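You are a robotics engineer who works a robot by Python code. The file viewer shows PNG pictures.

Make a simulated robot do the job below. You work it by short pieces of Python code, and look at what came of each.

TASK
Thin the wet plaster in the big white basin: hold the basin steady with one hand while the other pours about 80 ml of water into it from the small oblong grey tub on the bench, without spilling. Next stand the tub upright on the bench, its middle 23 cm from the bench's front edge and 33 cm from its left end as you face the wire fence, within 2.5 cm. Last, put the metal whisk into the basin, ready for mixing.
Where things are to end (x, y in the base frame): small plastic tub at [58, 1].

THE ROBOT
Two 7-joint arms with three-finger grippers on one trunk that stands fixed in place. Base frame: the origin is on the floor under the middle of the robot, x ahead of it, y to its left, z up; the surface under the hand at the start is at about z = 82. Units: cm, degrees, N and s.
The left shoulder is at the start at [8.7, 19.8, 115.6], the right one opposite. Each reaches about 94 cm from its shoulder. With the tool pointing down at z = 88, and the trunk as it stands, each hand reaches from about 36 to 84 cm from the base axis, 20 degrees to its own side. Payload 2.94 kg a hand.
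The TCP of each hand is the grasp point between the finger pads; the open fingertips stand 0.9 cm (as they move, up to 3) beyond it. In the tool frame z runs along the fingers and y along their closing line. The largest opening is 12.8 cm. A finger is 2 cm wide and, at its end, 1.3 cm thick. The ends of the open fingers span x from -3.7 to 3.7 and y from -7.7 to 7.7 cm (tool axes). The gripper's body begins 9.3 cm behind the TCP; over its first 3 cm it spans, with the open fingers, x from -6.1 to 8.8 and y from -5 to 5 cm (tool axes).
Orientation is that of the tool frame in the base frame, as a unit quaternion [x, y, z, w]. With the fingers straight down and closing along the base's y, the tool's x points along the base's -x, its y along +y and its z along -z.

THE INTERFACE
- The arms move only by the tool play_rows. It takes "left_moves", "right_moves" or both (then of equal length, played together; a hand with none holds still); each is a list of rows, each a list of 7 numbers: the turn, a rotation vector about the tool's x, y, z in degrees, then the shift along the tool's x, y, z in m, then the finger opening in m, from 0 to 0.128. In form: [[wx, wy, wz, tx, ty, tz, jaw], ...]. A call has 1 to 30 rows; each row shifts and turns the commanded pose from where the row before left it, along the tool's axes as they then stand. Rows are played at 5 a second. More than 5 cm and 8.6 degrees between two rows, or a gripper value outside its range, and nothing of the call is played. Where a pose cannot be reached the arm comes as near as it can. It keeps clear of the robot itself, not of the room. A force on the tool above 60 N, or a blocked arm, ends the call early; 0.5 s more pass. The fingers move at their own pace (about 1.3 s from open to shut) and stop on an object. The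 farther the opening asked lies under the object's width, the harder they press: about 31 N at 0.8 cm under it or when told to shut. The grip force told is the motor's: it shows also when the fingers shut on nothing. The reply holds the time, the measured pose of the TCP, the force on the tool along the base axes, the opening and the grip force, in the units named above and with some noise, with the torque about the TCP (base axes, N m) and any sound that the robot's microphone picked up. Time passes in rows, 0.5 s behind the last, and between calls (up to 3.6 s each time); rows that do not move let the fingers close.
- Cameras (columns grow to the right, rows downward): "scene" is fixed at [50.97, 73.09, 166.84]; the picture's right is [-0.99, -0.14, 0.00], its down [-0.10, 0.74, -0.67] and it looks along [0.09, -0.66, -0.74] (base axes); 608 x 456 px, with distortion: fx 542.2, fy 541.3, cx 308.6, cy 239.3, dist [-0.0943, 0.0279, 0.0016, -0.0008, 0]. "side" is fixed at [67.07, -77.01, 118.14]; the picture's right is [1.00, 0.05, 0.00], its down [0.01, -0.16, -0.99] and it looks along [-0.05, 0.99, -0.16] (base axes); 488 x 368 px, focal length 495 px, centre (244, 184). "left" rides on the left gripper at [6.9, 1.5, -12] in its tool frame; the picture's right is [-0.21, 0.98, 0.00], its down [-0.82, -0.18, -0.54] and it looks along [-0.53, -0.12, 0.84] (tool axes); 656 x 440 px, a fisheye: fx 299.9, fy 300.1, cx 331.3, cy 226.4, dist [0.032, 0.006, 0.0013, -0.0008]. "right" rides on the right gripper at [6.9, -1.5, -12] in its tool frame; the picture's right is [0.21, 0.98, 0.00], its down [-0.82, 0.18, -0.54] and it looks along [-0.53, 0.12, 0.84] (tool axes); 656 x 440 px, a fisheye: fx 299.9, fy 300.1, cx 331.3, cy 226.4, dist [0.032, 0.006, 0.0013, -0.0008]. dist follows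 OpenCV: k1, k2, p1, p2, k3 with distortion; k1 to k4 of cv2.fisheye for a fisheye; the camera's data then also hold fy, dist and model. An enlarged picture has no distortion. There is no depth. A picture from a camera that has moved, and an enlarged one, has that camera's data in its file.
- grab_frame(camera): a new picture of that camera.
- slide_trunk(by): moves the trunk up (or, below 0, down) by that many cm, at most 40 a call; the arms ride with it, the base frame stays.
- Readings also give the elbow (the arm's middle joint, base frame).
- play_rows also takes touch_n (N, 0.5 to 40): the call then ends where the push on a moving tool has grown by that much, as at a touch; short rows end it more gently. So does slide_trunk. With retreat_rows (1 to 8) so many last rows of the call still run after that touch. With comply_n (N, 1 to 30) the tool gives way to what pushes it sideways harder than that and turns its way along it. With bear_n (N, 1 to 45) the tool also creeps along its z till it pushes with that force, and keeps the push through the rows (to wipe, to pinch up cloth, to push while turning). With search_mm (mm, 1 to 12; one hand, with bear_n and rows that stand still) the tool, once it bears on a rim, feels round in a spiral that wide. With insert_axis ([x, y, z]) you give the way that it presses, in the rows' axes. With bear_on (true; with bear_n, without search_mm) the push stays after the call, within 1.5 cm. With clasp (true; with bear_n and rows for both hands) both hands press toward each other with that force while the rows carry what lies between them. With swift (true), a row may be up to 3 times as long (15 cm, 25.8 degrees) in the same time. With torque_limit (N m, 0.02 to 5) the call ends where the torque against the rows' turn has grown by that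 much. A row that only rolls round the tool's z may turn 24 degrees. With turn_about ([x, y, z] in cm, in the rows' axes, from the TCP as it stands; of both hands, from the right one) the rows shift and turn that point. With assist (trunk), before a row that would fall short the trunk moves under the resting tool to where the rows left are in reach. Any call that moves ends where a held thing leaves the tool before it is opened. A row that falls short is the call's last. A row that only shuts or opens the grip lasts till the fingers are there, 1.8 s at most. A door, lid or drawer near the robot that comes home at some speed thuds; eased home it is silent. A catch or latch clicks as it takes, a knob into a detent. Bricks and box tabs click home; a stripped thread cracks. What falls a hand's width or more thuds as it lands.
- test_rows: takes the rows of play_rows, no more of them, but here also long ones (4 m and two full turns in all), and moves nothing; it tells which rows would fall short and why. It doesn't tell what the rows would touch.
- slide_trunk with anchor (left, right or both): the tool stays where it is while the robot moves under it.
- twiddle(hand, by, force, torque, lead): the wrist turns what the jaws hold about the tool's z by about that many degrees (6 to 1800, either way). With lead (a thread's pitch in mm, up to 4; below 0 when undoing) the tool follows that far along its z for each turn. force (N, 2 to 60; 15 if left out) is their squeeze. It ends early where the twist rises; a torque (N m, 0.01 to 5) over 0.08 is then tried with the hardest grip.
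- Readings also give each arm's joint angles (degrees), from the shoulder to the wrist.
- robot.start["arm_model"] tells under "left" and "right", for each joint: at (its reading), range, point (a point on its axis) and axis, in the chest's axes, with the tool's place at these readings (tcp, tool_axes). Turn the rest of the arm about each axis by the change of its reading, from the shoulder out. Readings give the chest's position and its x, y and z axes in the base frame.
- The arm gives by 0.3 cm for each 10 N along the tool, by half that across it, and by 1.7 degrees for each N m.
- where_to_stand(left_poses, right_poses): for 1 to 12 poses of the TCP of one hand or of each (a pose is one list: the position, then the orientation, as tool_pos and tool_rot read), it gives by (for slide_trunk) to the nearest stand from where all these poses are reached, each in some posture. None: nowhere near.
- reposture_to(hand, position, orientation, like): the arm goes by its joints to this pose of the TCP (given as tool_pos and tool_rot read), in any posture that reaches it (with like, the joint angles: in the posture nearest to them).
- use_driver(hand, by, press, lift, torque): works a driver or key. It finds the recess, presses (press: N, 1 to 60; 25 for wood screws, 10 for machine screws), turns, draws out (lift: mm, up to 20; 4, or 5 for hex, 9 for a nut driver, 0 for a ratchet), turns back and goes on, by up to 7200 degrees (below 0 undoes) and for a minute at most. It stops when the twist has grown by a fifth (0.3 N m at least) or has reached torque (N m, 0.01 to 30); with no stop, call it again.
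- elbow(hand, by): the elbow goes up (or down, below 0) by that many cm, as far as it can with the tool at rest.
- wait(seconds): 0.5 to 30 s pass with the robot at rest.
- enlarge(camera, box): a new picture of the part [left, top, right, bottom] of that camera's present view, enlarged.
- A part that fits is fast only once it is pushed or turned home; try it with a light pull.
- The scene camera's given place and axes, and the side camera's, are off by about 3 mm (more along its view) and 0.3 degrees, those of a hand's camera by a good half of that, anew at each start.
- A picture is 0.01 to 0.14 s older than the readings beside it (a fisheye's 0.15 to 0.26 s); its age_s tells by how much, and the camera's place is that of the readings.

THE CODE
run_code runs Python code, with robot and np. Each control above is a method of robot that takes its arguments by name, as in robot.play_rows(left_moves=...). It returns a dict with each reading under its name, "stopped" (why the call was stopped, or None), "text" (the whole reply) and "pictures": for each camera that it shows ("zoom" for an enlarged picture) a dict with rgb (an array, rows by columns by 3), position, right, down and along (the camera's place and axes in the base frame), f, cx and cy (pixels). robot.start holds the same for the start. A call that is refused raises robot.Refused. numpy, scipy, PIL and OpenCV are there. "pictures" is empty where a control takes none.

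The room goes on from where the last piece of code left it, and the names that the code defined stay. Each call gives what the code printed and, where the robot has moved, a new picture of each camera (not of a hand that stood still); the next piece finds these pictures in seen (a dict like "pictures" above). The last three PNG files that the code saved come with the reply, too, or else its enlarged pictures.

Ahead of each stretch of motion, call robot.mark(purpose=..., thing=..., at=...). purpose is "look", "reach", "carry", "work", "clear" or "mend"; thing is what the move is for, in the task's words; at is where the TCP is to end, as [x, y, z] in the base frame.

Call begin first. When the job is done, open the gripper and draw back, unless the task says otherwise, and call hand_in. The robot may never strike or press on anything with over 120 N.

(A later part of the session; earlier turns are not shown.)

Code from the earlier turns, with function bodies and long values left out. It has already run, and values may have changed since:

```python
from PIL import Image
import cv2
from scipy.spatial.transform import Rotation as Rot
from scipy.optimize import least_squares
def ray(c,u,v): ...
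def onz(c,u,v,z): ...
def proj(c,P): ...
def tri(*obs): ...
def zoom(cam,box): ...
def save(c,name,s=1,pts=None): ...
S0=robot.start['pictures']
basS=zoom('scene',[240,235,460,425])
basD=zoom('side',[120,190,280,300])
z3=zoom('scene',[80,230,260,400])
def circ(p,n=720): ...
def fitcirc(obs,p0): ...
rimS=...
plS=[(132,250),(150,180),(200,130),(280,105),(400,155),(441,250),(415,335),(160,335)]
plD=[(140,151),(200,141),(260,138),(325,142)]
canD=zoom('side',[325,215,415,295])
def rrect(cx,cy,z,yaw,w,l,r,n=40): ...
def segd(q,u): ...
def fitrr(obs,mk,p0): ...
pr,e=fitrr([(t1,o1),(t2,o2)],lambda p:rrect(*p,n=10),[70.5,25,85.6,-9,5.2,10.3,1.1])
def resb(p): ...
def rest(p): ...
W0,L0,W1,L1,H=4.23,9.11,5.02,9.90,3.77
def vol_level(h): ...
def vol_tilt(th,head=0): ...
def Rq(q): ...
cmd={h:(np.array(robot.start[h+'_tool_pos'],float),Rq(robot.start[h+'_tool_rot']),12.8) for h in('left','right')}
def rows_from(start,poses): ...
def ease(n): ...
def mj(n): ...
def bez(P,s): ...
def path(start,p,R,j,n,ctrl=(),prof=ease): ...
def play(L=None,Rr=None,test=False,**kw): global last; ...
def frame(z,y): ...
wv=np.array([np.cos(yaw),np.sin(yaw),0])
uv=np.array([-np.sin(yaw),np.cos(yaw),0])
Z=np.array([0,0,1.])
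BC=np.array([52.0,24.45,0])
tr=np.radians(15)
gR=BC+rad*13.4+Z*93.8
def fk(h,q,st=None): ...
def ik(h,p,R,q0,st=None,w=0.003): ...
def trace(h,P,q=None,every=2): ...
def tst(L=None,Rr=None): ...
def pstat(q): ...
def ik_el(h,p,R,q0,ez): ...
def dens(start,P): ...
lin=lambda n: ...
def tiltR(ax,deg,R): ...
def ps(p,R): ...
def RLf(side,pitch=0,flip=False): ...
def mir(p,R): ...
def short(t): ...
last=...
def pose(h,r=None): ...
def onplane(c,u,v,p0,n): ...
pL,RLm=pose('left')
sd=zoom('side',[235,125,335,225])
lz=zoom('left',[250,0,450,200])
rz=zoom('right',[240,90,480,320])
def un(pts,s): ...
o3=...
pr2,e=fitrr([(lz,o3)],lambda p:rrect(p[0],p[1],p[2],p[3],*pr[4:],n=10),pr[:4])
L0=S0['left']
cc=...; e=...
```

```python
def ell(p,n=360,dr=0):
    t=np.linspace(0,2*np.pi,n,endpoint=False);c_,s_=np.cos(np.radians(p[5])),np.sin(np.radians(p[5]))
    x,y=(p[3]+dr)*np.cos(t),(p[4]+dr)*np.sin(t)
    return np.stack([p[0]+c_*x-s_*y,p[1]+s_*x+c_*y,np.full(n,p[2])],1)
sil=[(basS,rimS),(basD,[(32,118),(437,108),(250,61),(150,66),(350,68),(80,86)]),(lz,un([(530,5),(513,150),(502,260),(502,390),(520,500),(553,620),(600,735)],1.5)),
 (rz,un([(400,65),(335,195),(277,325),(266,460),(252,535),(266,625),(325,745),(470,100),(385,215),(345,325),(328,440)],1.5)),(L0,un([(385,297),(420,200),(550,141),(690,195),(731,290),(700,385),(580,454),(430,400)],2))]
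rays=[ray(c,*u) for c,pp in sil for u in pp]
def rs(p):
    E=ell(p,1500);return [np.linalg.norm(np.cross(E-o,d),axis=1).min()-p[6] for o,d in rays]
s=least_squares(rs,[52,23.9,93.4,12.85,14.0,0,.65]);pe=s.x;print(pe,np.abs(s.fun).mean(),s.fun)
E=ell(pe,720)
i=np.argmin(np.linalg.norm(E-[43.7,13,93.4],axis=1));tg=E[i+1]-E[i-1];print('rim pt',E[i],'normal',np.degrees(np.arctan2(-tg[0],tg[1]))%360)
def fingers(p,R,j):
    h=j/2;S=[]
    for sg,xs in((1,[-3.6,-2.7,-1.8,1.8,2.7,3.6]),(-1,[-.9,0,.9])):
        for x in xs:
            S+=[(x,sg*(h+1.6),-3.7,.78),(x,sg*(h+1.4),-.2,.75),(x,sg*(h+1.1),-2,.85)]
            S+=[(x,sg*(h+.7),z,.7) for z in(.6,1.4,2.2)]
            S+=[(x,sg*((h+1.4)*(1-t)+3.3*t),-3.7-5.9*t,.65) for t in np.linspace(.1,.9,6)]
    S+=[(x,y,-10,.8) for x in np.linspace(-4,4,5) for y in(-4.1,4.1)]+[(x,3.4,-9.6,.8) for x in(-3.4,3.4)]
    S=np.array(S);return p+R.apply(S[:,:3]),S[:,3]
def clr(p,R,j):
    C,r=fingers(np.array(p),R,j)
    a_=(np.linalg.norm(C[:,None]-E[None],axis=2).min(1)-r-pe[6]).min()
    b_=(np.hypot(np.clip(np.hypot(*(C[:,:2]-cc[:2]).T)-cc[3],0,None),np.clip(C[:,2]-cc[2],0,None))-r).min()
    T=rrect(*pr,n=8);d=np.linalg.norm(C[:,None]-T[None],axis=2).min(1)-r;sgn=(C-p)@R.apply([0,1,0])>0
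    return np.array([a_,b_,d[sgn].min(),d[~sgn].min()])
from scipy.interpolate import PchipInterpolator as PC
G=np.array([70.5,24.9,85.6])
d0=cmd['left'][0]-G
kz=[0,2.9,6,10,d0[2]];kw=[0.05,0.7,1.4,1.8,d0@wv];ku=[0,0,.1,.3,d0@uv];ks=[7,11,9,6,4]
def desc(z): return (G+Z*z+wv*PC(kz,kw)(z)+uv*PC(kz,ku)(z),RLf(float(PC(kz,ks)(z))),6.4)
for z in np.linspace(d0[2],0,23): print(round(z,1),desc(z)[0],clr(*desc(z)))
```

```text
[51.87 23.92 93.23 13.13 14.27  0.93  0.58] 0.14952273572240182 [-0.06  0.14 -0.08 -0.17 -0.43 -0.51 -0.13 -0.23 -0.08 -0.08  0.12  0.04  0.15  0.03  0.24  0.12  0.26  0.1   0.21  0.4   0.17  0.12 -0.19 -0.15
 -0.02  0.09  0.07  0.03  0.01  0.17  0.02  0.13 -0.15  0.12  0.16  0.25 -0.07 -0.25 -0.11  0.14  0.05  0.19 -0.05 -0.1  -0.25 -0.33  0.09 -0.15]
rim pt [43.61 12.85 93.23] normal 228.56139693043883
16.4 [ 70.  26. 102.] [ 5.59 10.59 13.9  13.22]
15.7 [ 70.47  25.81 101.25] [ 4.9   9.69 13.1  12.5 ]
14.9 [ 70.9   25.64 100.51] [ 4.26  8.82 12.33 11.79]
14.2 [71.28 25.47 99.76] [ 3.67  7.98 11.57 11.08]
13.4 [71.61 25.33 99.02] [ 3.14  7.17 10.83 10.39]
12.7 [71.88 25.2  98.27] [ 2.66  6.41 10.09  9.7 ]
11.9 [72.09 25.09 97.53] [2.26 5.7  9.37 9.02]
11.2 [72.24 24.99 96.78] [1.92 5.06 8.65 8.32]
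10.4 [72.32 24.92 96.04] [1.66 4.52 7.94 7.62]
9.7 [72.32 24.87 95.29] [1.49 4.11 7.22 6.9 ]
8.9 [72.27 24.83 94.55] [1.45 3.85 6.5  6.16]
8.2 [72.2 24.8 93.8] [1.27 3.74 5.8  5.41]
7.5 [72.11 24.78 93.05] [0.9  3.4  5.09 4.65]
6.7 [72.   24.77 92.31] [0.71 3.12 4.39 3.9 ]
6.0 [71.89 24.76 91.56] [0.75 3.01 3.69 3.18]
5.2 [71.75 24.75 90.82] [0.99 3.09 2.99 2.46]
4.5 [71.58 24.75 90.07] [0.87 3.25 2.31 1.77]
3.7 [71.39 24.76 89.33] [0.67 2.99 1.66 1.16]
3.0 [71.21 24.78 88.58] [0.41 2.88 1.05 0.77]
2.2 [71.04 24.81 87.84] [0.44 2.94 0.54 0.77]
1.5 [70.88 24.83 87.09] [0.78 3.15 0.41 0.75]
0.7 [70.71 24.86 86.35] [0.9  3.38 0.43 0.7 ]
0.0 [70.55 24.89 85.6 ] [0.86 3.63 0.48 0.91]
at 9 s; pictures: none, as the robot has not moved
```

```python
kw=[0.03,0.75,1.55,1.9,d0@wv];ks=[7,12,9.5,6,4]
ph=np.radians(232);rad=np.array([np.cos(ph),np.sin(ph),0]);RR=frame(-Z*np.cos(tr)-rad*np.sin(tr),-rad)
gR=np.array([43.53,12.86,93.2])-rad*0.25-RR.apply([0,0,1.1])
n=24;zz=d0[2]*(1-ease(n))**1.3
PL=[desc(z) for z in zz];PR=path(cmd['right'],gR,RR,4.0,n)
print(np.min([clr(*x) for x in PL],0),gR)
t=tst(PL,PR)['text'];print(t)
if 'every row' in t:
    robot.mark(purpose='reach',thing='small oblong grey tub',at=[float(x) for x in PL[-1][0]])
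    r=play(PL,PR)
    zoom('side',[235,195,335,295]);zoom('left',[200,60,480,340])
```

```text
[0.49 2.78 0.41 0.69] [43.51 12.83 94.26]
every row is in reach
clock: 14.4
left_tool_pos: [70.74, 24.97, 85.67]
left_tool_rot: [-0.643, 0.764, 0.047, -0.041]
left_contact_force: [0.5, -0.3, 0.2]
left_ft_torque: [-0.02, 0.02, -0.01]
left_finger_gap: 6.36
left_gripper_force: 0.0
left_joint angles: [85.1, 43.5, -49.9, 48.8, 70.0, -92.9, 99.8]
left_elbow: [41.14, 32.88, 112.87]
right_tool_pos: [43.39, 12.89, 94.16]
right_tool_rot: [0.322, 0.938, 0.123, 0.042]
right_contact_force: [0.5, 0.2, 0.6]
right_ft_torque: [0.02, 0.03, -0.03]
right_finger_gap: 3.96
right_gripper_force: 0.0
right_joint angles: [105.8, 36.8, -81.9, 118.0, -110.1, 74.2, -35.0]
right_elbow: [45.32, -24.78, 121.66]
left joints allow a turn about the tool's z of: [270.0, -70.0]
right joints allow a turn about the tool's z of: [230.0, -110.0]
trunk travel left (down, up): [-44.7, 10.0]
chest position: [4.51, 0.1, 123.91]
chest axes: [[0.9088, 0.0, -0.4172], [0.0, 1.0, 0.0], [0.4172, 0.0, 0.9088]]
left err [0.21 0.08 0.07] [-0.1   0.17  0.01]
right err [-0.12  0.06 -0.1 ] [-0.04  0.06  0.11]
at 14 s; pictures: scene, right, left, side, 238_zoom.png, 239_zoom.png
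```

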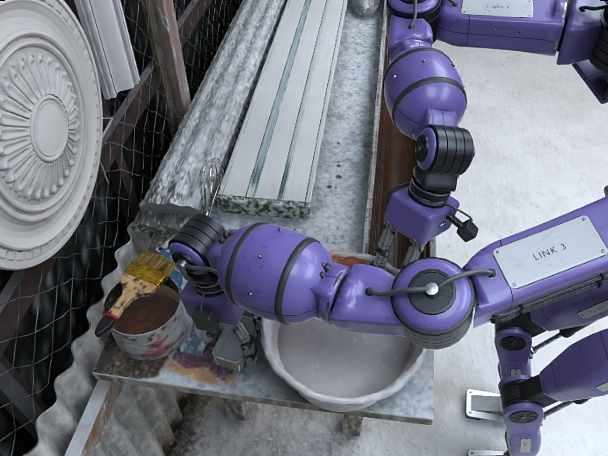

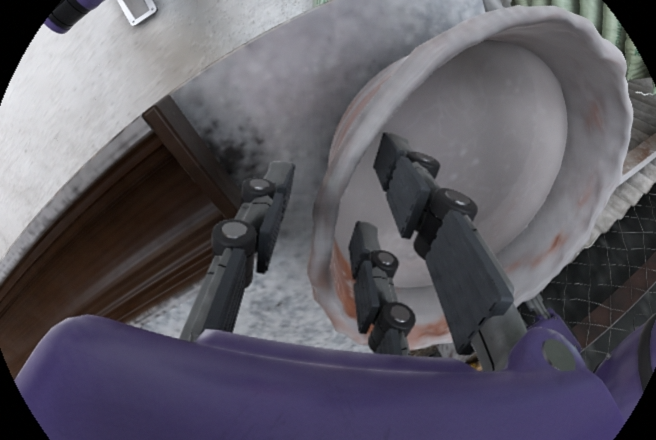

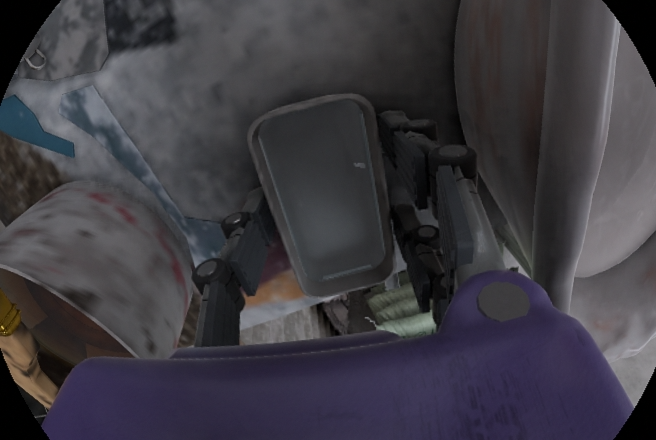

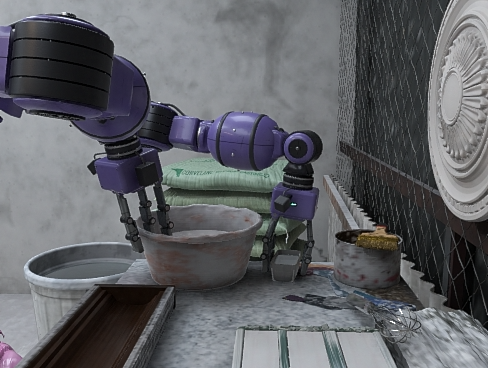

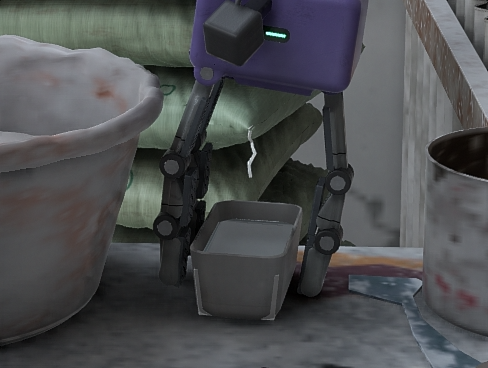

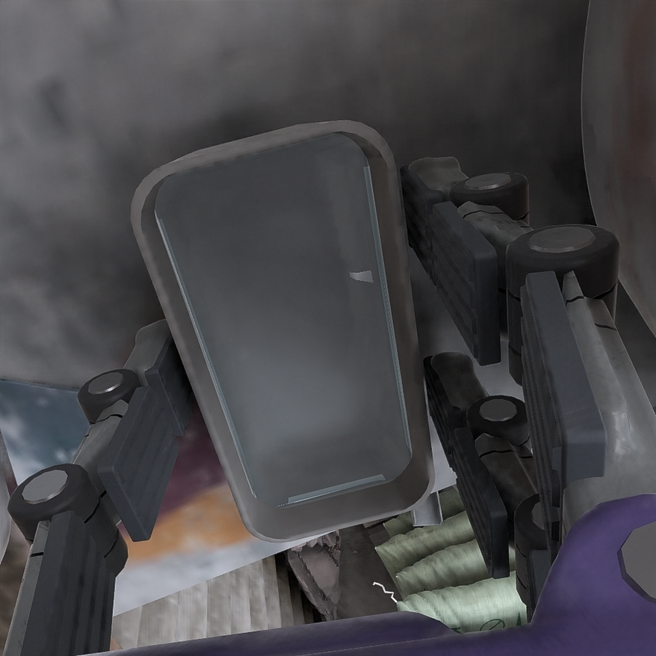

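```python
def hold(h,j,n=1): return [(cmd[h][0],cmd[h][1],j)]*n
robot.mark(purpose='reach',thing='big white basin',at=[float(x) for x in gR])
r=play(hold('left',5.8)+hold('left',4.9,3),hold('right',2.5)+hold('right',1.3,3))
zoom('side',[235,195,335,295]);g1=zoom('left',[200,60,480,340]);zoom('right',[220,100,460,340])
```

```text
clock: 16.0
left_tool_pos: [70.53, 25.04, 85.54]
left_tool_rot: [-0.643, 0.763, 0.047, -0.041]
left_contact_force: [0.3, -0.7, 1.7]
left_mean force: [0.23, -0.01, 0.74]
left_ft_torque: [-0.03, -0.1, 0.01]
left_finger_gap: 5.26
left_gripper_force: 10.4
left_joint angles: [84.9, 43.7, -49.8, 49.1, 70.0, -92.8, 99.9]
left_elbow: [41.22, 32.9, 112.91]
right_tool_pos: [43.68, 13.16, 94.41]
right_tool_rot: [0.332, 0.933, 0.127, 0.045]
right_contact_force: [4.5, 4.6, 2.1]
right_mean force: [3.48, 4.26, 0.37]
right_ft_torque: [0.26, 0.07, -0.58]
right_finger_gap: 2.08
right_gripper_force: 30.3
right_joint angles: [105.8, 36.6, -81.8, 118.1, -111.0, 74.3, -33.4]
right_elbow: [45.34, -24.88, 121.79]
left joints allow a turn about the tool's z of: [270.0, -70.0]
right joints allow a turn about the tool's z of: [230.0, -110.0]
trunk travel left (down, up): [-44.7, 10.0]
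chest position: [4.56, 0.15, 123.91]
chest axes: [[0.9086, -0.0002, -0.4176], [0.0, 1.0, -0.0004], [0.4176, 0.0004, 0.9086]]
left err [ 0.    0.15 -0.06] [-0.09  0.17  0.08]
right err [0.17 0.33 0.15] [ 0.4  -0.29 -1.17]
at 16 s; pictures: scene, right, left, side, 242_zoom.png, 243_zoom.png, 244_zoom.png
```

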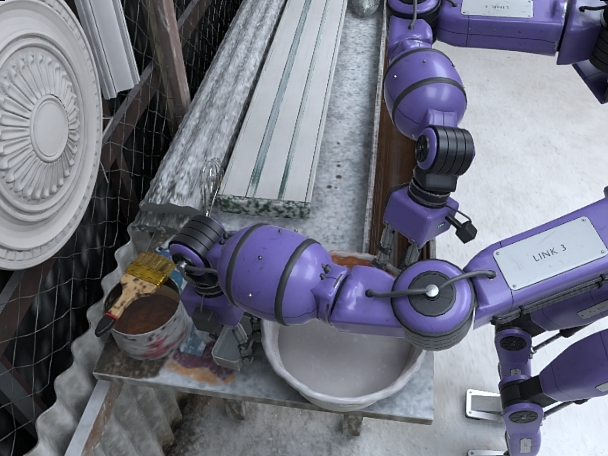

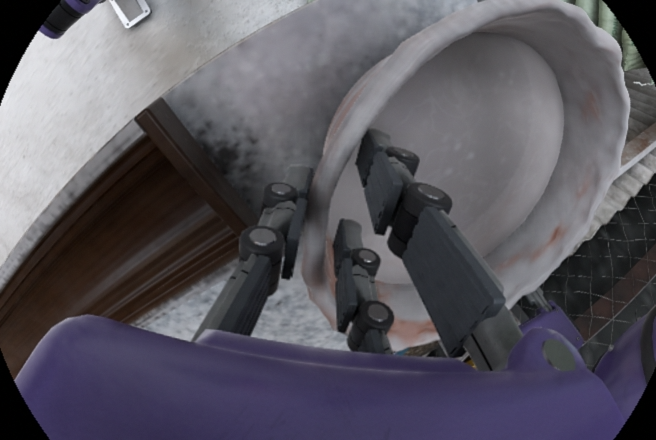

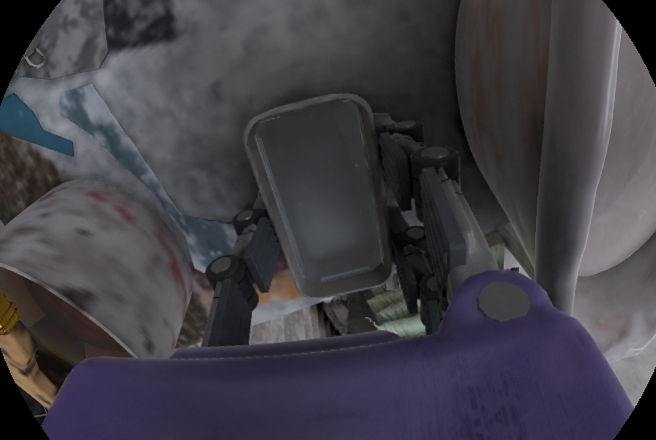

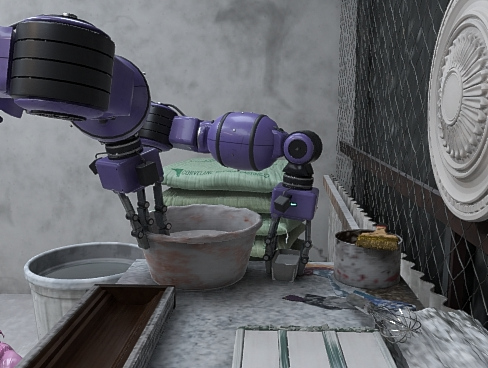

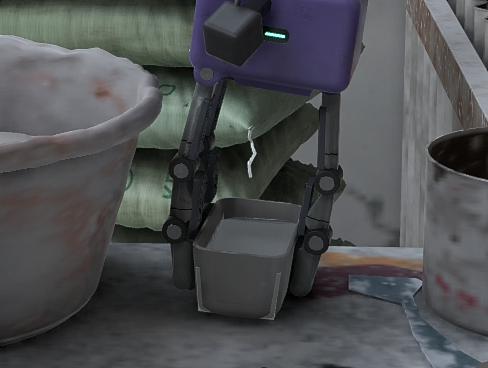

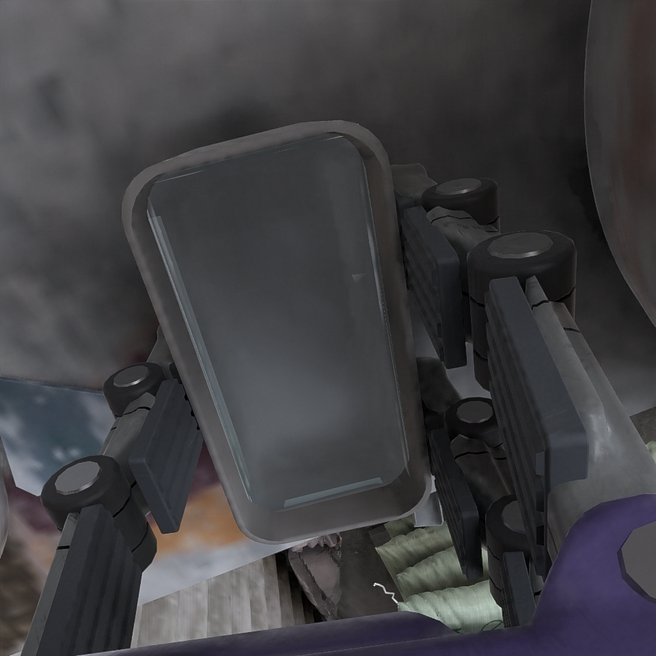

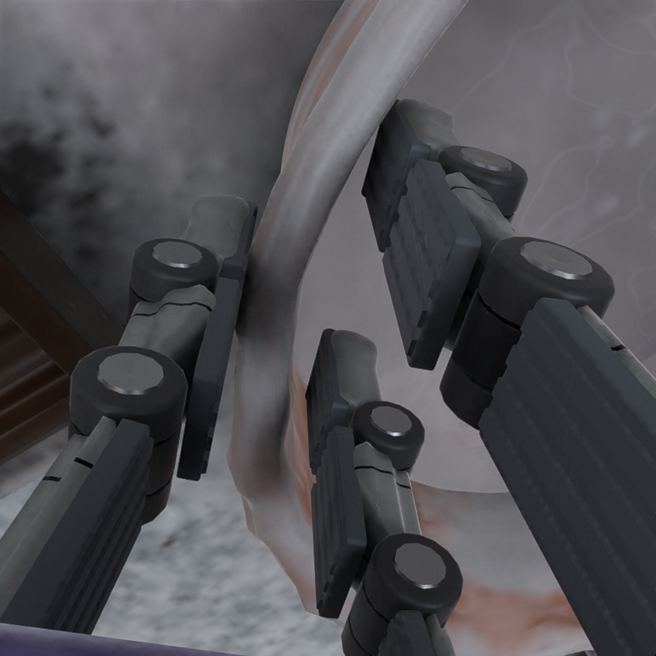

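```python
from scipy.interpolate import CubicSpline
def spl(start,way,R,j,n,prof=mj,rot_span=(0,1)):
    W=np.array([start[0]]+[np.array(w,float) for w in way]);s=np.r_[0,np.cumsum(np.linalg.norm(np.diff(W,axis=0),axis=1))];s/=s[-1]
    cs_=CubicSpline(s,W,bc_type='natural');rv=(start[1].inv()*R).as_rotvec();out=[]
    for x in prof(n):
        k=np.clip((x-rot_span[0])/(rot_span[1]-rot_span[0]),0,1)
        if rot_span!=(0,1): k=k*k*(3-2*k)
        out.append((cs_(x),start[1]*Rot.from_rotvec(rv*k),j))
    return out
p0,R0_,_=cmd['left']
tubpts=R0_.inv().apply(np.vstack([rrect(*pr,n=3),rrect(pr[0],pr[1],81.65,pr[3],4.6,9.4,.8,n=3)])-p0)
def clr2(p,R,j):
    T=p+R.apply(tubpts);return np.r_[clr(p,R,5.3)[:2],np.linalg.norm(T[:,None]-E[None],axis=2).min()-pe[6]]
RC=tiltR(Z,15,RLf(4))
PL=spl(cmd['left'],[p0+wv*1.3+Z*3,p0+wv*2+Z*8,p0+wv*.8+Z*13,[66,24.6,100.7],[60,23.7,100.5],[55.5,23,99]],RC,4.9,30,prof=ease,rot_span=(0.25,1))
print(np.array([np.r_[x[0],clr2(*x)] for x in PL])[::2])
PR=path(cmd['right'],gR+[.15,.25,.08],tiltR(Z,-1.5,RR),1.3,6);PR+=[PR[-1]]*24
t=tst(PL,PR)['text'];print(t)
if 'every row' in t and np.min([clr2(*x) for x in PL])>.7:
    robot.mark(purpose='carry',thing='small oblong grey tub',at=[55.5,23,99])
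    r=play(PL,PR)
    h1=zoom('side',[165,140,275,240]);h2=zoom('left',[200,60,480,340]);h3=zoom('right',[420,120,656,356])
```

```text
[[ 70.57  24.89  85.67   1.14   4.16   7.31]
 [ 70.85  24.84  86.27   1.25   3.87   6.84]
 [ 71.37  24.75  87.44   1.34   3.35   6.  ]
 [ 71.98  24.64  89.15   1.42   3.23   4.96]
 [ 72.39  24.56  91.42   1.85   3.04   3.98]
 [ 72.49  24.57  94.23   2.19   4.07   3.85]
 [ 72.03  24.7   97.3    2.57   5.99   3.75]
 [ 70.18  24.78  99.54   3.43   8.89   2.97]
 [ 67.1   24.69 100.54   4.21  11.89   2.73]
 [ 63.99  24.36 100.85   4.29  14.62   3.1 ]
 [ 61.33  23.93 100.73   3.79  16.85   3.13]
 [ 59.12  23.55 100.28   4.02  18.66   3.51]
 [ 57.38  23.28  99.72   4.63  20.07   4.2 ]
 [ 56.19  23.1   99.27   5.27  21.03   4.83]
 [ 55.58  23.01  99.03   5.65  21.5    5.19]]
every row is in reach
clock: 22.4
left_tool_pos: [55.52, 23.04, 98.9]
left_tool_rot: [0.738, -0.673, -0.022, 0.026]
left_contact_force: [-0.3, 0.2, -1.5]
left_ft_torque: [0.02, 0.02, 0.03]
left_finger_gap: 5.26
left_gripper_force: 10.8
left_joint angles: [78.2, 69.6, -45.2, 103.3, 86.5, -99.2, 144.8]
left_elbow: [33.03, 46.63, 118.89]
right_tool_pos: [43.68, 13.16, 94.41]
right_tool_rot: [0.334, 0.933, 0.127, 0.045]
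right_contact_force: [3.7, 0.5, -0.1]
right_ft_torque: [0.52, -0.37, -0.03]
right_finger_gap: 2.08
right_gripper_force: 30.4
right_joint angles: [105.7, 36.5, -81.7, 117.9, -111.0, 74.3, -33.3]
right_elbow: [45.09, -24.8, 121.25]
left joints allow a turn about the tool's z of: [310.0, -30.0]
right joints allow a turn about the tool's z of: [230.0, -110.0]
trunk travel left (down, up): [-44.7, 10.0]
chest position: [4.55, 0.11, 123.96]
chest axes: [[0.909, 0.0, -0.4168], [0.0, 1.0, -0.0001], [0.4168, 0.0001, 0.909]]
left err [ 0.02  0.04 -0.1 ] [-0.14 -0.11  0.11]
right err [0.02 0.08 0.07] [ 0.41 -0.27  0.11]
at 23 s; pictures: scene, left, side, 248_zoom.png, 249_zoom.png, 250_zoom.png
```

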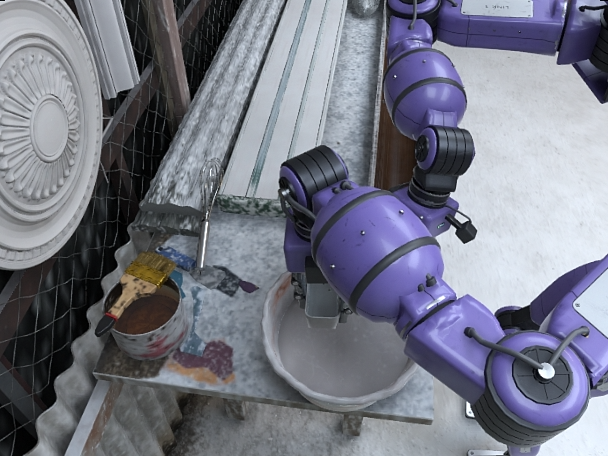

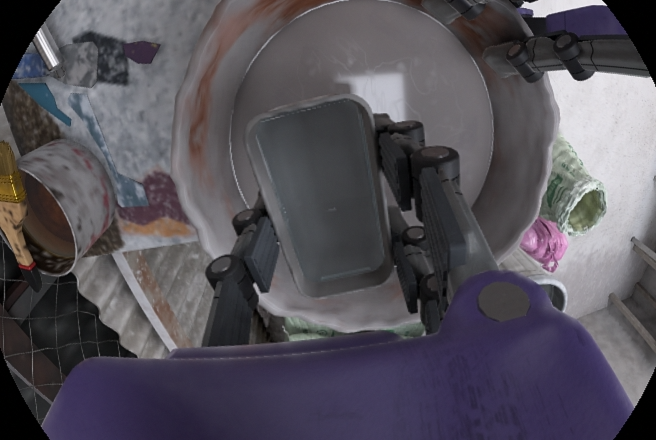

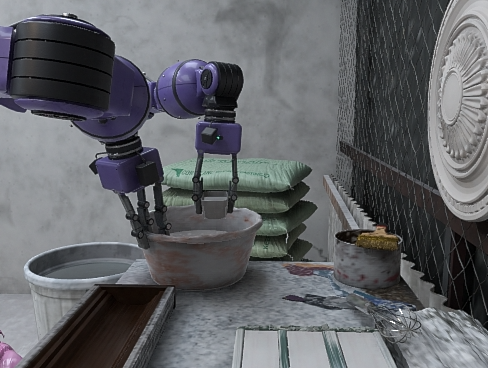

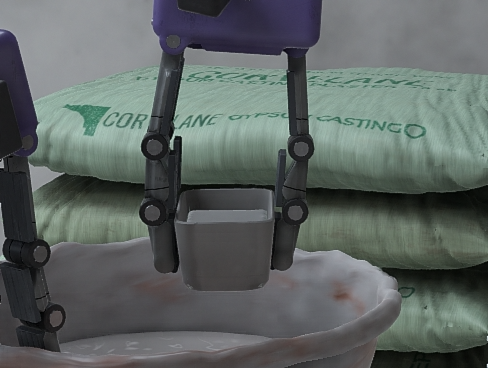

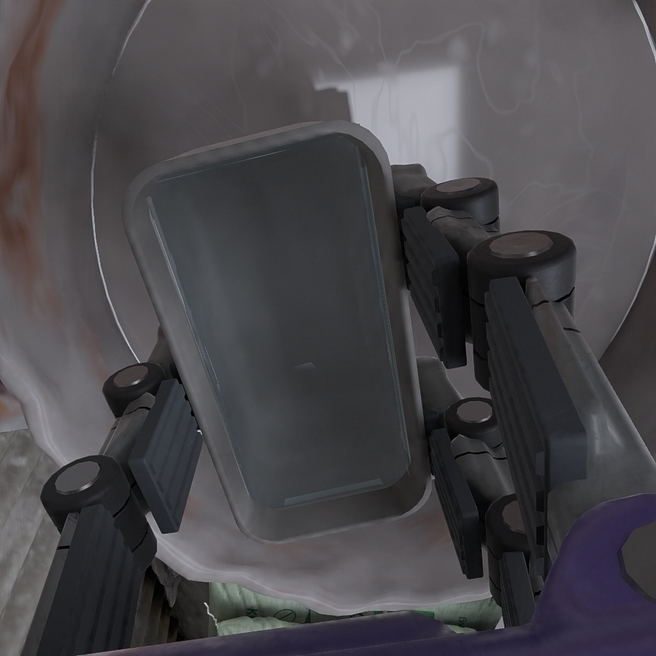

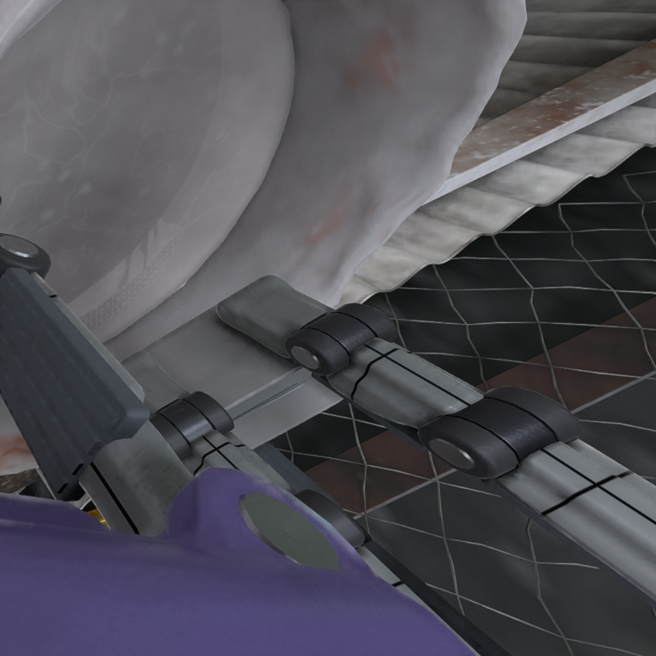

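```python
robot.mark(purpose='work',thing='small oblong grey tub',at=[55.5,23,99])
w0=robot.wait(seconds=6);last=w0;print(w0['text'])
def avgzoom(cam,box,n=3):
    Zs=[zoom(cam,box) for _ in range(n)];c=dict(Zs[0]);c['rgb']=np.mean([z['rgb'] for z in Zs],0).round().astype(np.uint8);return c
boxR=[490,30,600,140];boxD=[165,218,225,248];boxS=[268,330,348,400]
bR0=avgzoom('right',boxR);bD0=avgzoom('side',boxD);bS0=avgzoom('scene',boxS)
save(bR0,'a.png');save(bD0,'b.png');save(bS0,'c.png')
```

```text
clock: 29.0
left_tool_pos: [55.53, 23.04, 98.89]
left_tool_rot: [0.739, -0.673, -0.022, 0.027]
left_contact_force: [0.2, -0.4, -1.3]
left_mean force: [0.02, -0.01, -1.29]
left_ft_torque: [0.03, 0.0, 0.0]
left_finger_gap: 5.26
left_gripper_force: 10.4
left_joint angles: [78.2, 69.6, -45.2, 103.2, 86.6, -99.3, 144.8]
left_elbow: [33.03, 46.63, 118.89]
right_tool_pos: [43.67, 13.16, 94.42]
right_tool_rot: [0.334, 0.933, 0.127, 0.045]
right_contact_force: [2.5, 0.2, -0.1]
right_mean force: [3.66, 0.68, 0.19]
right_ft_torque: [0.56, -0.34, -0.06]
right_finger_gap: 2.08
right_gripper_force: 30.3
right_joint angles: [105.7, 36.5, -81.7, 117.9, -111.0, 74.4, -33.2]
right_elbow: [45.09, -24.8, 121.25]
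trunk travel left (down, up): [-44.7, 10.0]
chest position: [4.55, 0.11, 123.96]
chest axes: [[0.909, 0.0, -0.4168], [0.0, 1.0, -0.0001], [0.4168, 0.0001, 0.909]]
at 29 s; pictures: scene, side, a.png, b.png, c.png
```

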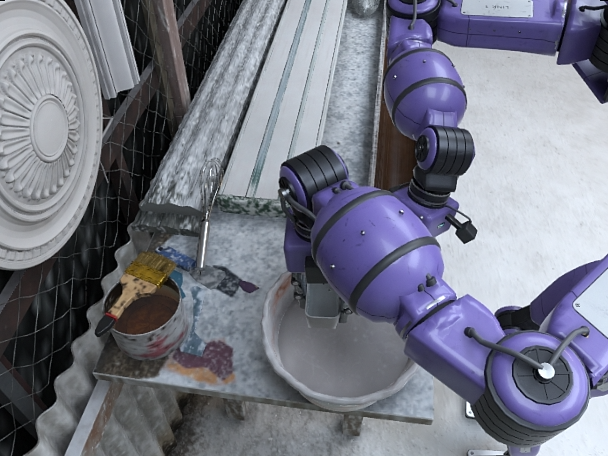

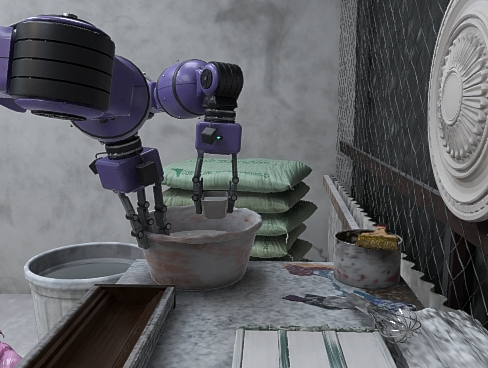

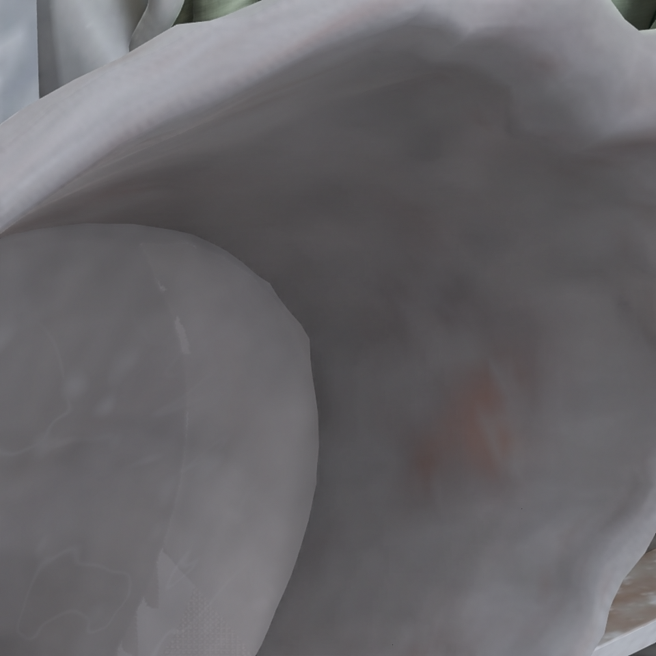

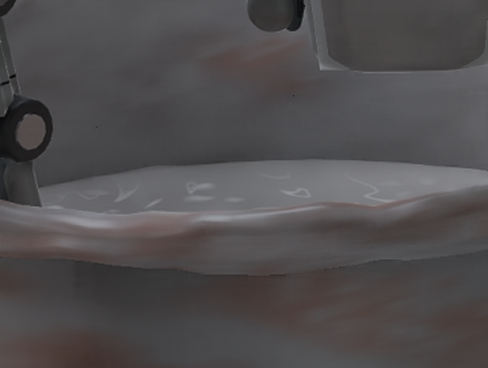

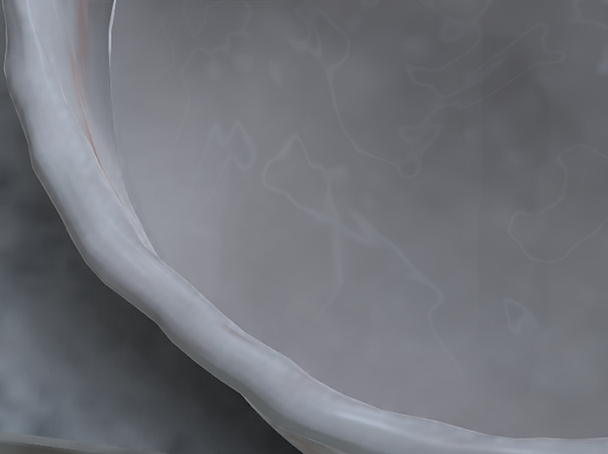

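```python
u2=Rot.from_rotvec(Z*np.radians(15)).apply(uv);w2=np.cross(u2,Z)
C0=cmd['left'][0].copy();lip0=C0+u2*5.1
def pourpose(th,dz):
    Q=Rot.from_rotvec(-w2*np.radians(th));return (lip0+Z*dz+Q.apply(C0-lip0),Q*RC,4.9)
n=30;ths=33*ease(n);dzs=np.r_[-4.7*ease(14),[-4.7]*16]
PL=[pourpose(a_,b_) for a_,b_ in zip(ths,dzs)]
print(np.min([clr2(*x) for x in PL],0),min((x[0]+x[1].apply(tubpts))[:,2].min() for x in PL))
t=tst(PL)['text'];print(t)
if 'every row' in t:
    robot.mark(purpose='work',thing='small oblong grey tub',at=[float(x) for x in PL[-1][0]])
    r=play(PL)
    k1=zoom('left',[200,60,480,340]);k2=zoom('right',[420,120,656,356]);k3=zoom('side',[165,140,275,240])
```

```text
[ 4.5  20.53  4.47] 90.49648883740136
every row is in reach
clock: 35.1
left_tool_pos: [55.41, 23.86, 97.07]
left_tool_rot: [0.701, -0.653, 0.189, 0.216]
left_contact_force: [-0.9, 0.6, -0.6]
left_ft_torque: [0.01, -0.01, 0.02]
left_finger_gap: 5.26
left_gripper_force: 10.0
left_joint angles: [57.2, 76.5, -30.4, 97.4, 109.1, -76.5, 121.1]
left_elbow: [25.08, 51.17, 116.53]
right_tool_pos: [43.66, 13.17, 94.42]
right_tool_rot: [0.334, 0.933, 0.126, 0.044]
right_contact_force: [2.8, -0.3, -0.5]
right_ft_torque: [0.55, -0.33, -0.08]
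right_finger_gap: 2.08
right_gripper_force: 30.2
right_joint angles: [105.8, 36.5, -81.7, 117.9, -110.8, 74.4, -33.3]
right_elbow: [45.09, -24.8, 121.25]
left joints allow a turn about the tool's z of: [290.0, -50.0]
trunk travel left (down, up): [-44.7, 10.0]
chest position: [4.55, 0.11, 123.9]
chest axes: [[0.9086, -0.0001, -0.4178], [0.0001, 1.0, -0.0001], [0.4178, 0.0001, 0.9086]]
left err [-0.02  0.04 -0.01] [-0.15 -0.15  0.12]
at 38 s; pictures: scene, left, side, 265_zoom.png, 266_zoom.png, 267_zoom.png
```

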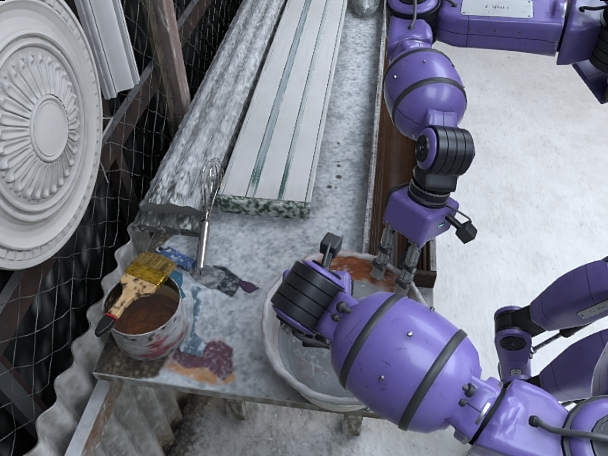

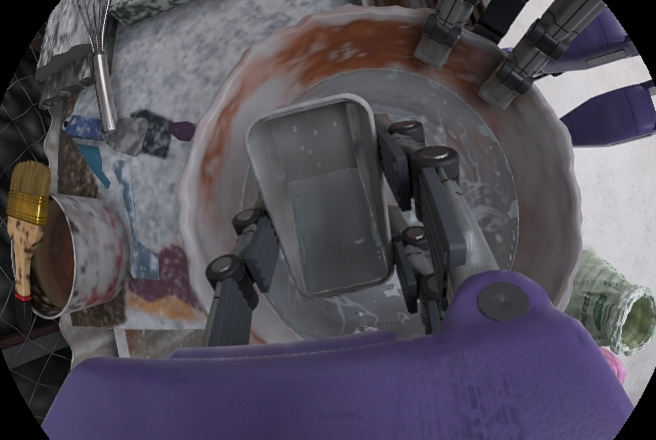

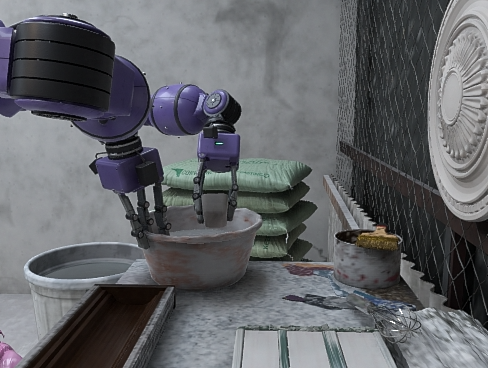

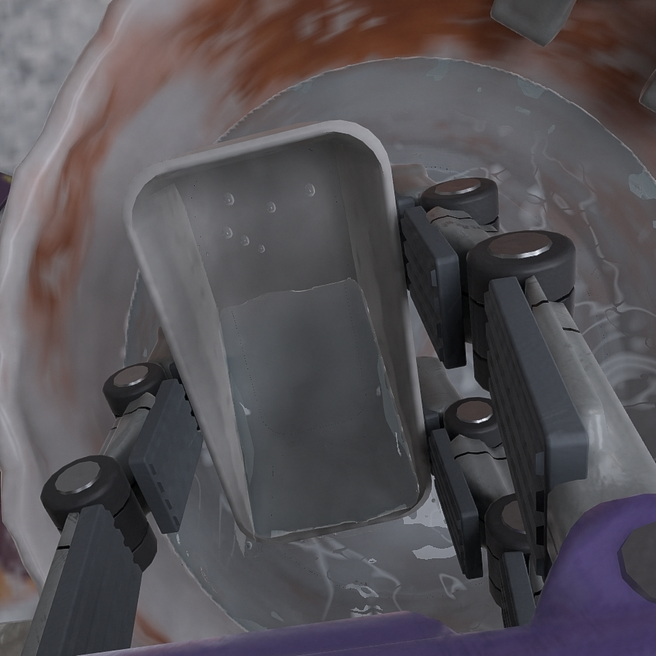

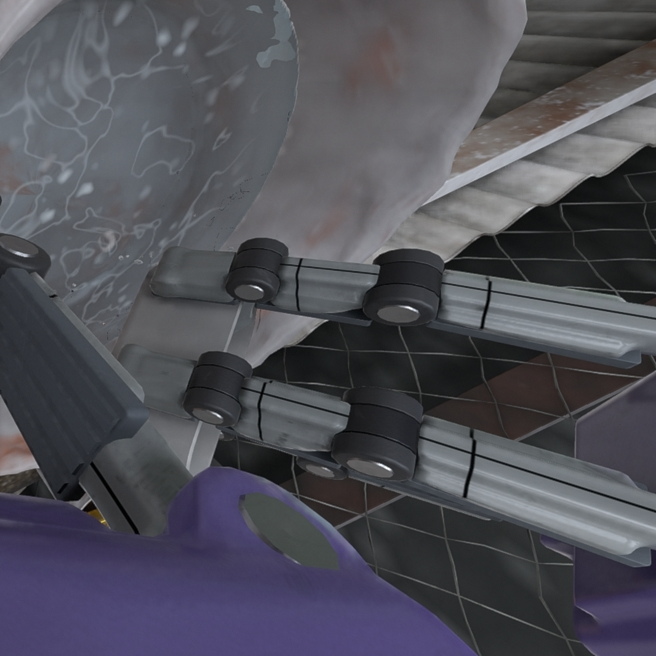

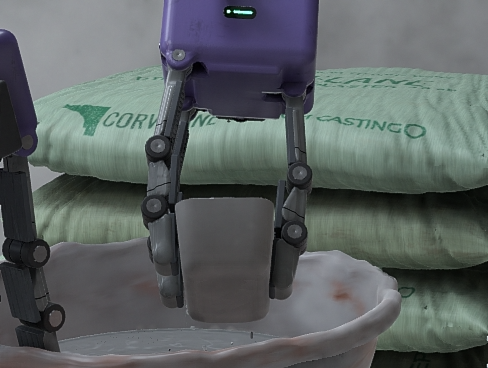

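```python
rimk=[(175,160),(250,139),(325,121),(365,130),(387,165),(400,250),(415,370),(431,480),(415,511),(340,530),(272,542),(242,527),(205,425),(165,320),(124,212),(135,180)]
rim_loc=rrect(0,0,0,0,pr[4],pr[5],pr[6],n=10)
def fittub(c,pts,p0,R0):
    def res(x):
        q=proj(c,p0+x[:3]+(R0*Rot.from_rotvec(x[3:],degrees=True)).apply(rim_loc))
        return np.r_[[segd(q,np.array(u,float)) for u in pts],x[:3]*2,x[3:]*.7]
    s=least_squares(res,np.zeros(6));print(s.x,np.abs(s.fun).mean());return p0+s.x[:3],R0*Rot.from_rotvec(s.x[3:],degrees=True)
Rt0=Rot.from_matrix(np.stack([w2,u2,Z],1))
pt,Rt=fittub(k1,rimk,pose('left')[0],Rot.from_rotvec(-w2*np.radians(33))*Rt0)
def wedge(c,edge,pt,Rt):
    n_=Rt.apply([0,0,1]);e=np.array([onplane(c,*u,pt-n_*H,n_) for u in edge]);loc=Rt.inv().apply(e-pt)
    th=np.degrees(np.arccos(n_[2]));lipz=(pt+Rt.apply([0,L1/2,0]))[2];head=e[:,2].mean()-lipz
    print(loc,'tilt',th,'head',head,'vol',vol_tilt(th,head),'no head',vol_tilt(th))
L0=9.11
wedge(k1,[(240,303),(290,291),(345,280)],pt,Rt)
w1_=robot.wait(seconds=6);last=w1_;print(w1_['left_mean force'],w1_['right_mean force'])
k1b=zoom('left',[200,60,480,340])
bR1=avgzoom('right',boxR);bD1=avgzoom('side',boxD)
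save(k1b,'a.png');save(bR1,'b.png');save(bD1,'c.png')
```

```text
[ 0.16 -0.1  -0.13  2.05  0.45  0.18] 0.7902483780876687
[[ 1.48 -0.64 -3.77]
 [-0.01 -0.65 -3.77]
 [-1.61 -0.59 -3.77]] tilt 30.952535903645646 head -0.3652610294373062 vol 38.31967012378945 no head 49.89743156785368
[-0.03, 0.04, -0.71] [2.83, 0.32, 0.65]
at 55 s; pictures: scene, side, a.png, b.png, c.png
```

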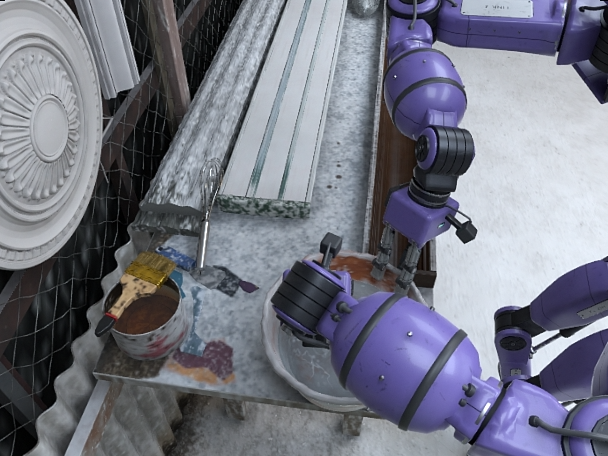

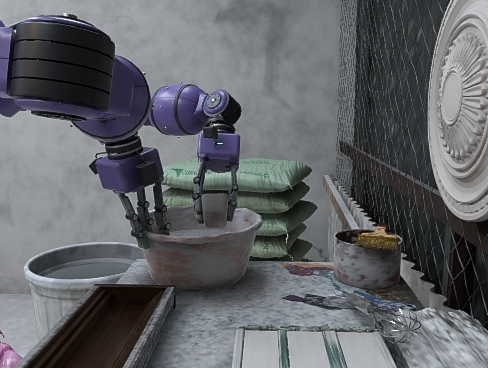

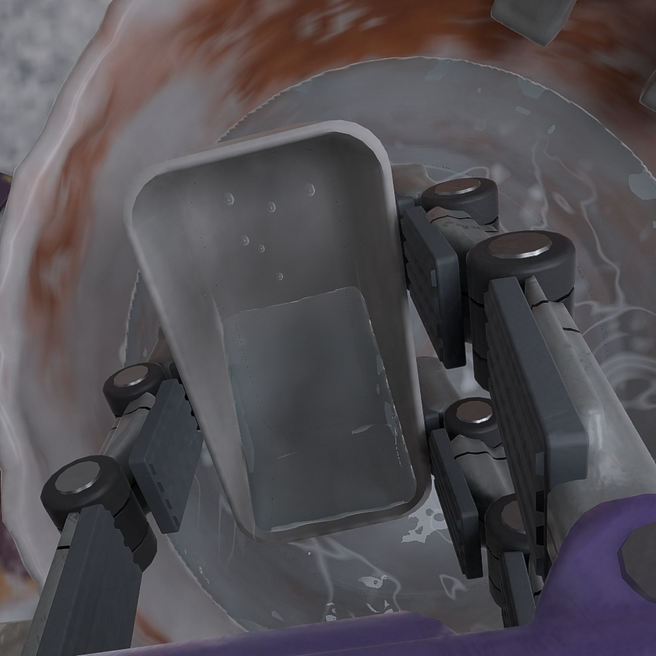

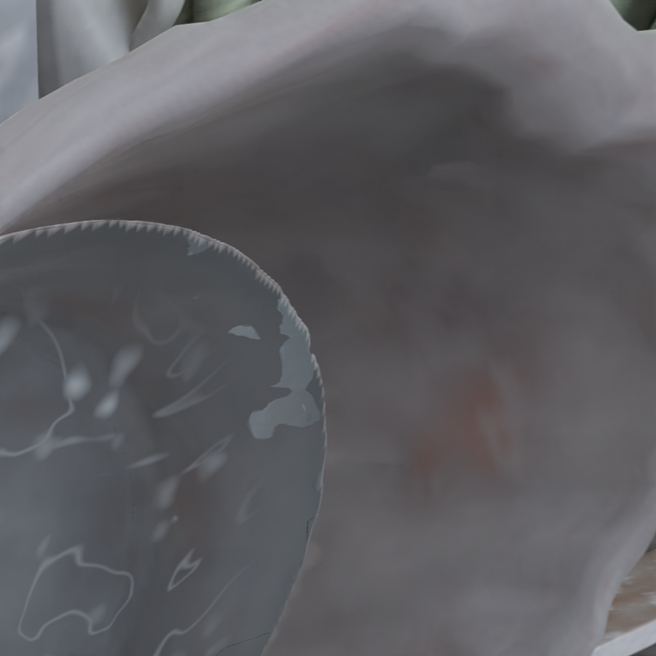

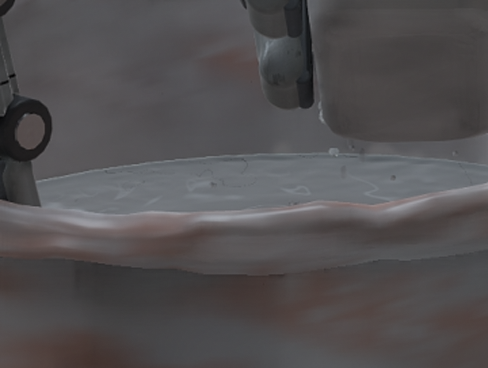

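```python
def prof_(c,cols,r0,r1): return c['rgb'][r0:r1,cols[0]:cols[1]].astype(float).mean(1)
for cols in ((170,180),(250,270),(290,310)):
    print(cols)
    r0=152 if cols[0]<200 else 146
    print(prof_(bD0,cols,r0,r0+20)[:,1].round());print(prof_(bD1,cols,r0,r0+20)[:,1].round())
print(bR0['rgb'][425:450,308:334,1].mean(0).round());print(bR1['rgb'][425:450,308:334,1].mean(0).round())
for c_,u in ((bD0,(300,159)),(bR0,(318,437)),(bR0,(110,223))):
    p=onz(c_,*u,88.55);d=p-pe[:3];d[2]=0;d/=np.linalg.norm(d)
    print(p,'px per 0.1 cm on wall',proj(c_,p+Z*.1+d*.027)[0]-u,'straight up',proj(c_,p+Z*.1)[0]-u)
pl=np.array([onz(basS,*u,88.55) for u in plS]+[onz(bR0,*u,88.55) for u in [(318,437),(110,223),(260,650)]]+[onz(basD,*u,88.55) for u in plD])
s=least_squares(lambda p:np.hypot((pl[:,0]-p[0])/p[2],(pl[:,1]-p[1])/p[3])-1,[52,24,11,12]);print(s.x,np.pi*s.x[2]*s.x[3])
Image.fromarray(cv2.resize(np.vstack([bD0['rgb'][135:215,150:400],bD1['rgb'][135:215,150:400]]),None,fx=4,fy=4,interpolation=cv2.INTER_CUBIC)).save('a.png')
```

```text
(170, 180)
[ 68.  68.  68.  67.  66.  66.  65.  64.  64.  63.  62.  63.  61.  70.  85.  90.  96.  99. 100. 101.]
[ 83.  83.  83.  84.  83.  81.  85. 100. 113. 110.  99. 100. 102. 106. 110. 112. 112. 110. 110. 111.]
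(250, 270)
[ 70.  70.  70.  69.  69.  68.  68.  68.  67.  67.  67.  67.  66.  66.  73.  91. 105. 105. 106. 107.]
[ 81.  82.  81.  82.  82.  82.  80.  95. 109. 107.  99.  95.  97. 100. 108. 114. 113. 111. 111. 112.]
(290, 310)
[ 78.  77.  77.  76.  76.  76.  75.  75.  75.  74.  73.  72.  73.  79.  95. 105. 106. 108. 109. 110.]
[ 89.  89.  89.  90.  90.  90.  90. 109. 117. 102. 100. 101. 104. 107. 110. 111. 111. 111. 112. 112.]
[104. 103. 102. 101. 100. 100.  99.  98.  97.  98.  88.  73.  72.  74.  74.  74.  74.  75.  75.  75.  75.  76.  76.  76.  76.  76.]
[ 87.  87.  87.  87.  87.  86.  86.  86.  86.  86.  86.  86.  85.  85.  87.  92.  99. 106. 102.  91.  88.  89.  89.  89.  88.  88.]
[50.98 35.35 88.55] px per 0.1 cm on wall [-0.11 -3.36] straight up [-0.17 -3.12]
[49.66 35.79 88.55] px per 0.1 cm on wall [ 5.21 -0.13] straight up [4.24 0.6 ]
[41.77 29.52 88.55] px per 0.1 cm on wall [ 4.81 -2.06] straight up [ 4.2  -0.38]
[51.97 24.19 11.05 11.61] 402.9903497063241
at 55 s; pictures: a.png
```

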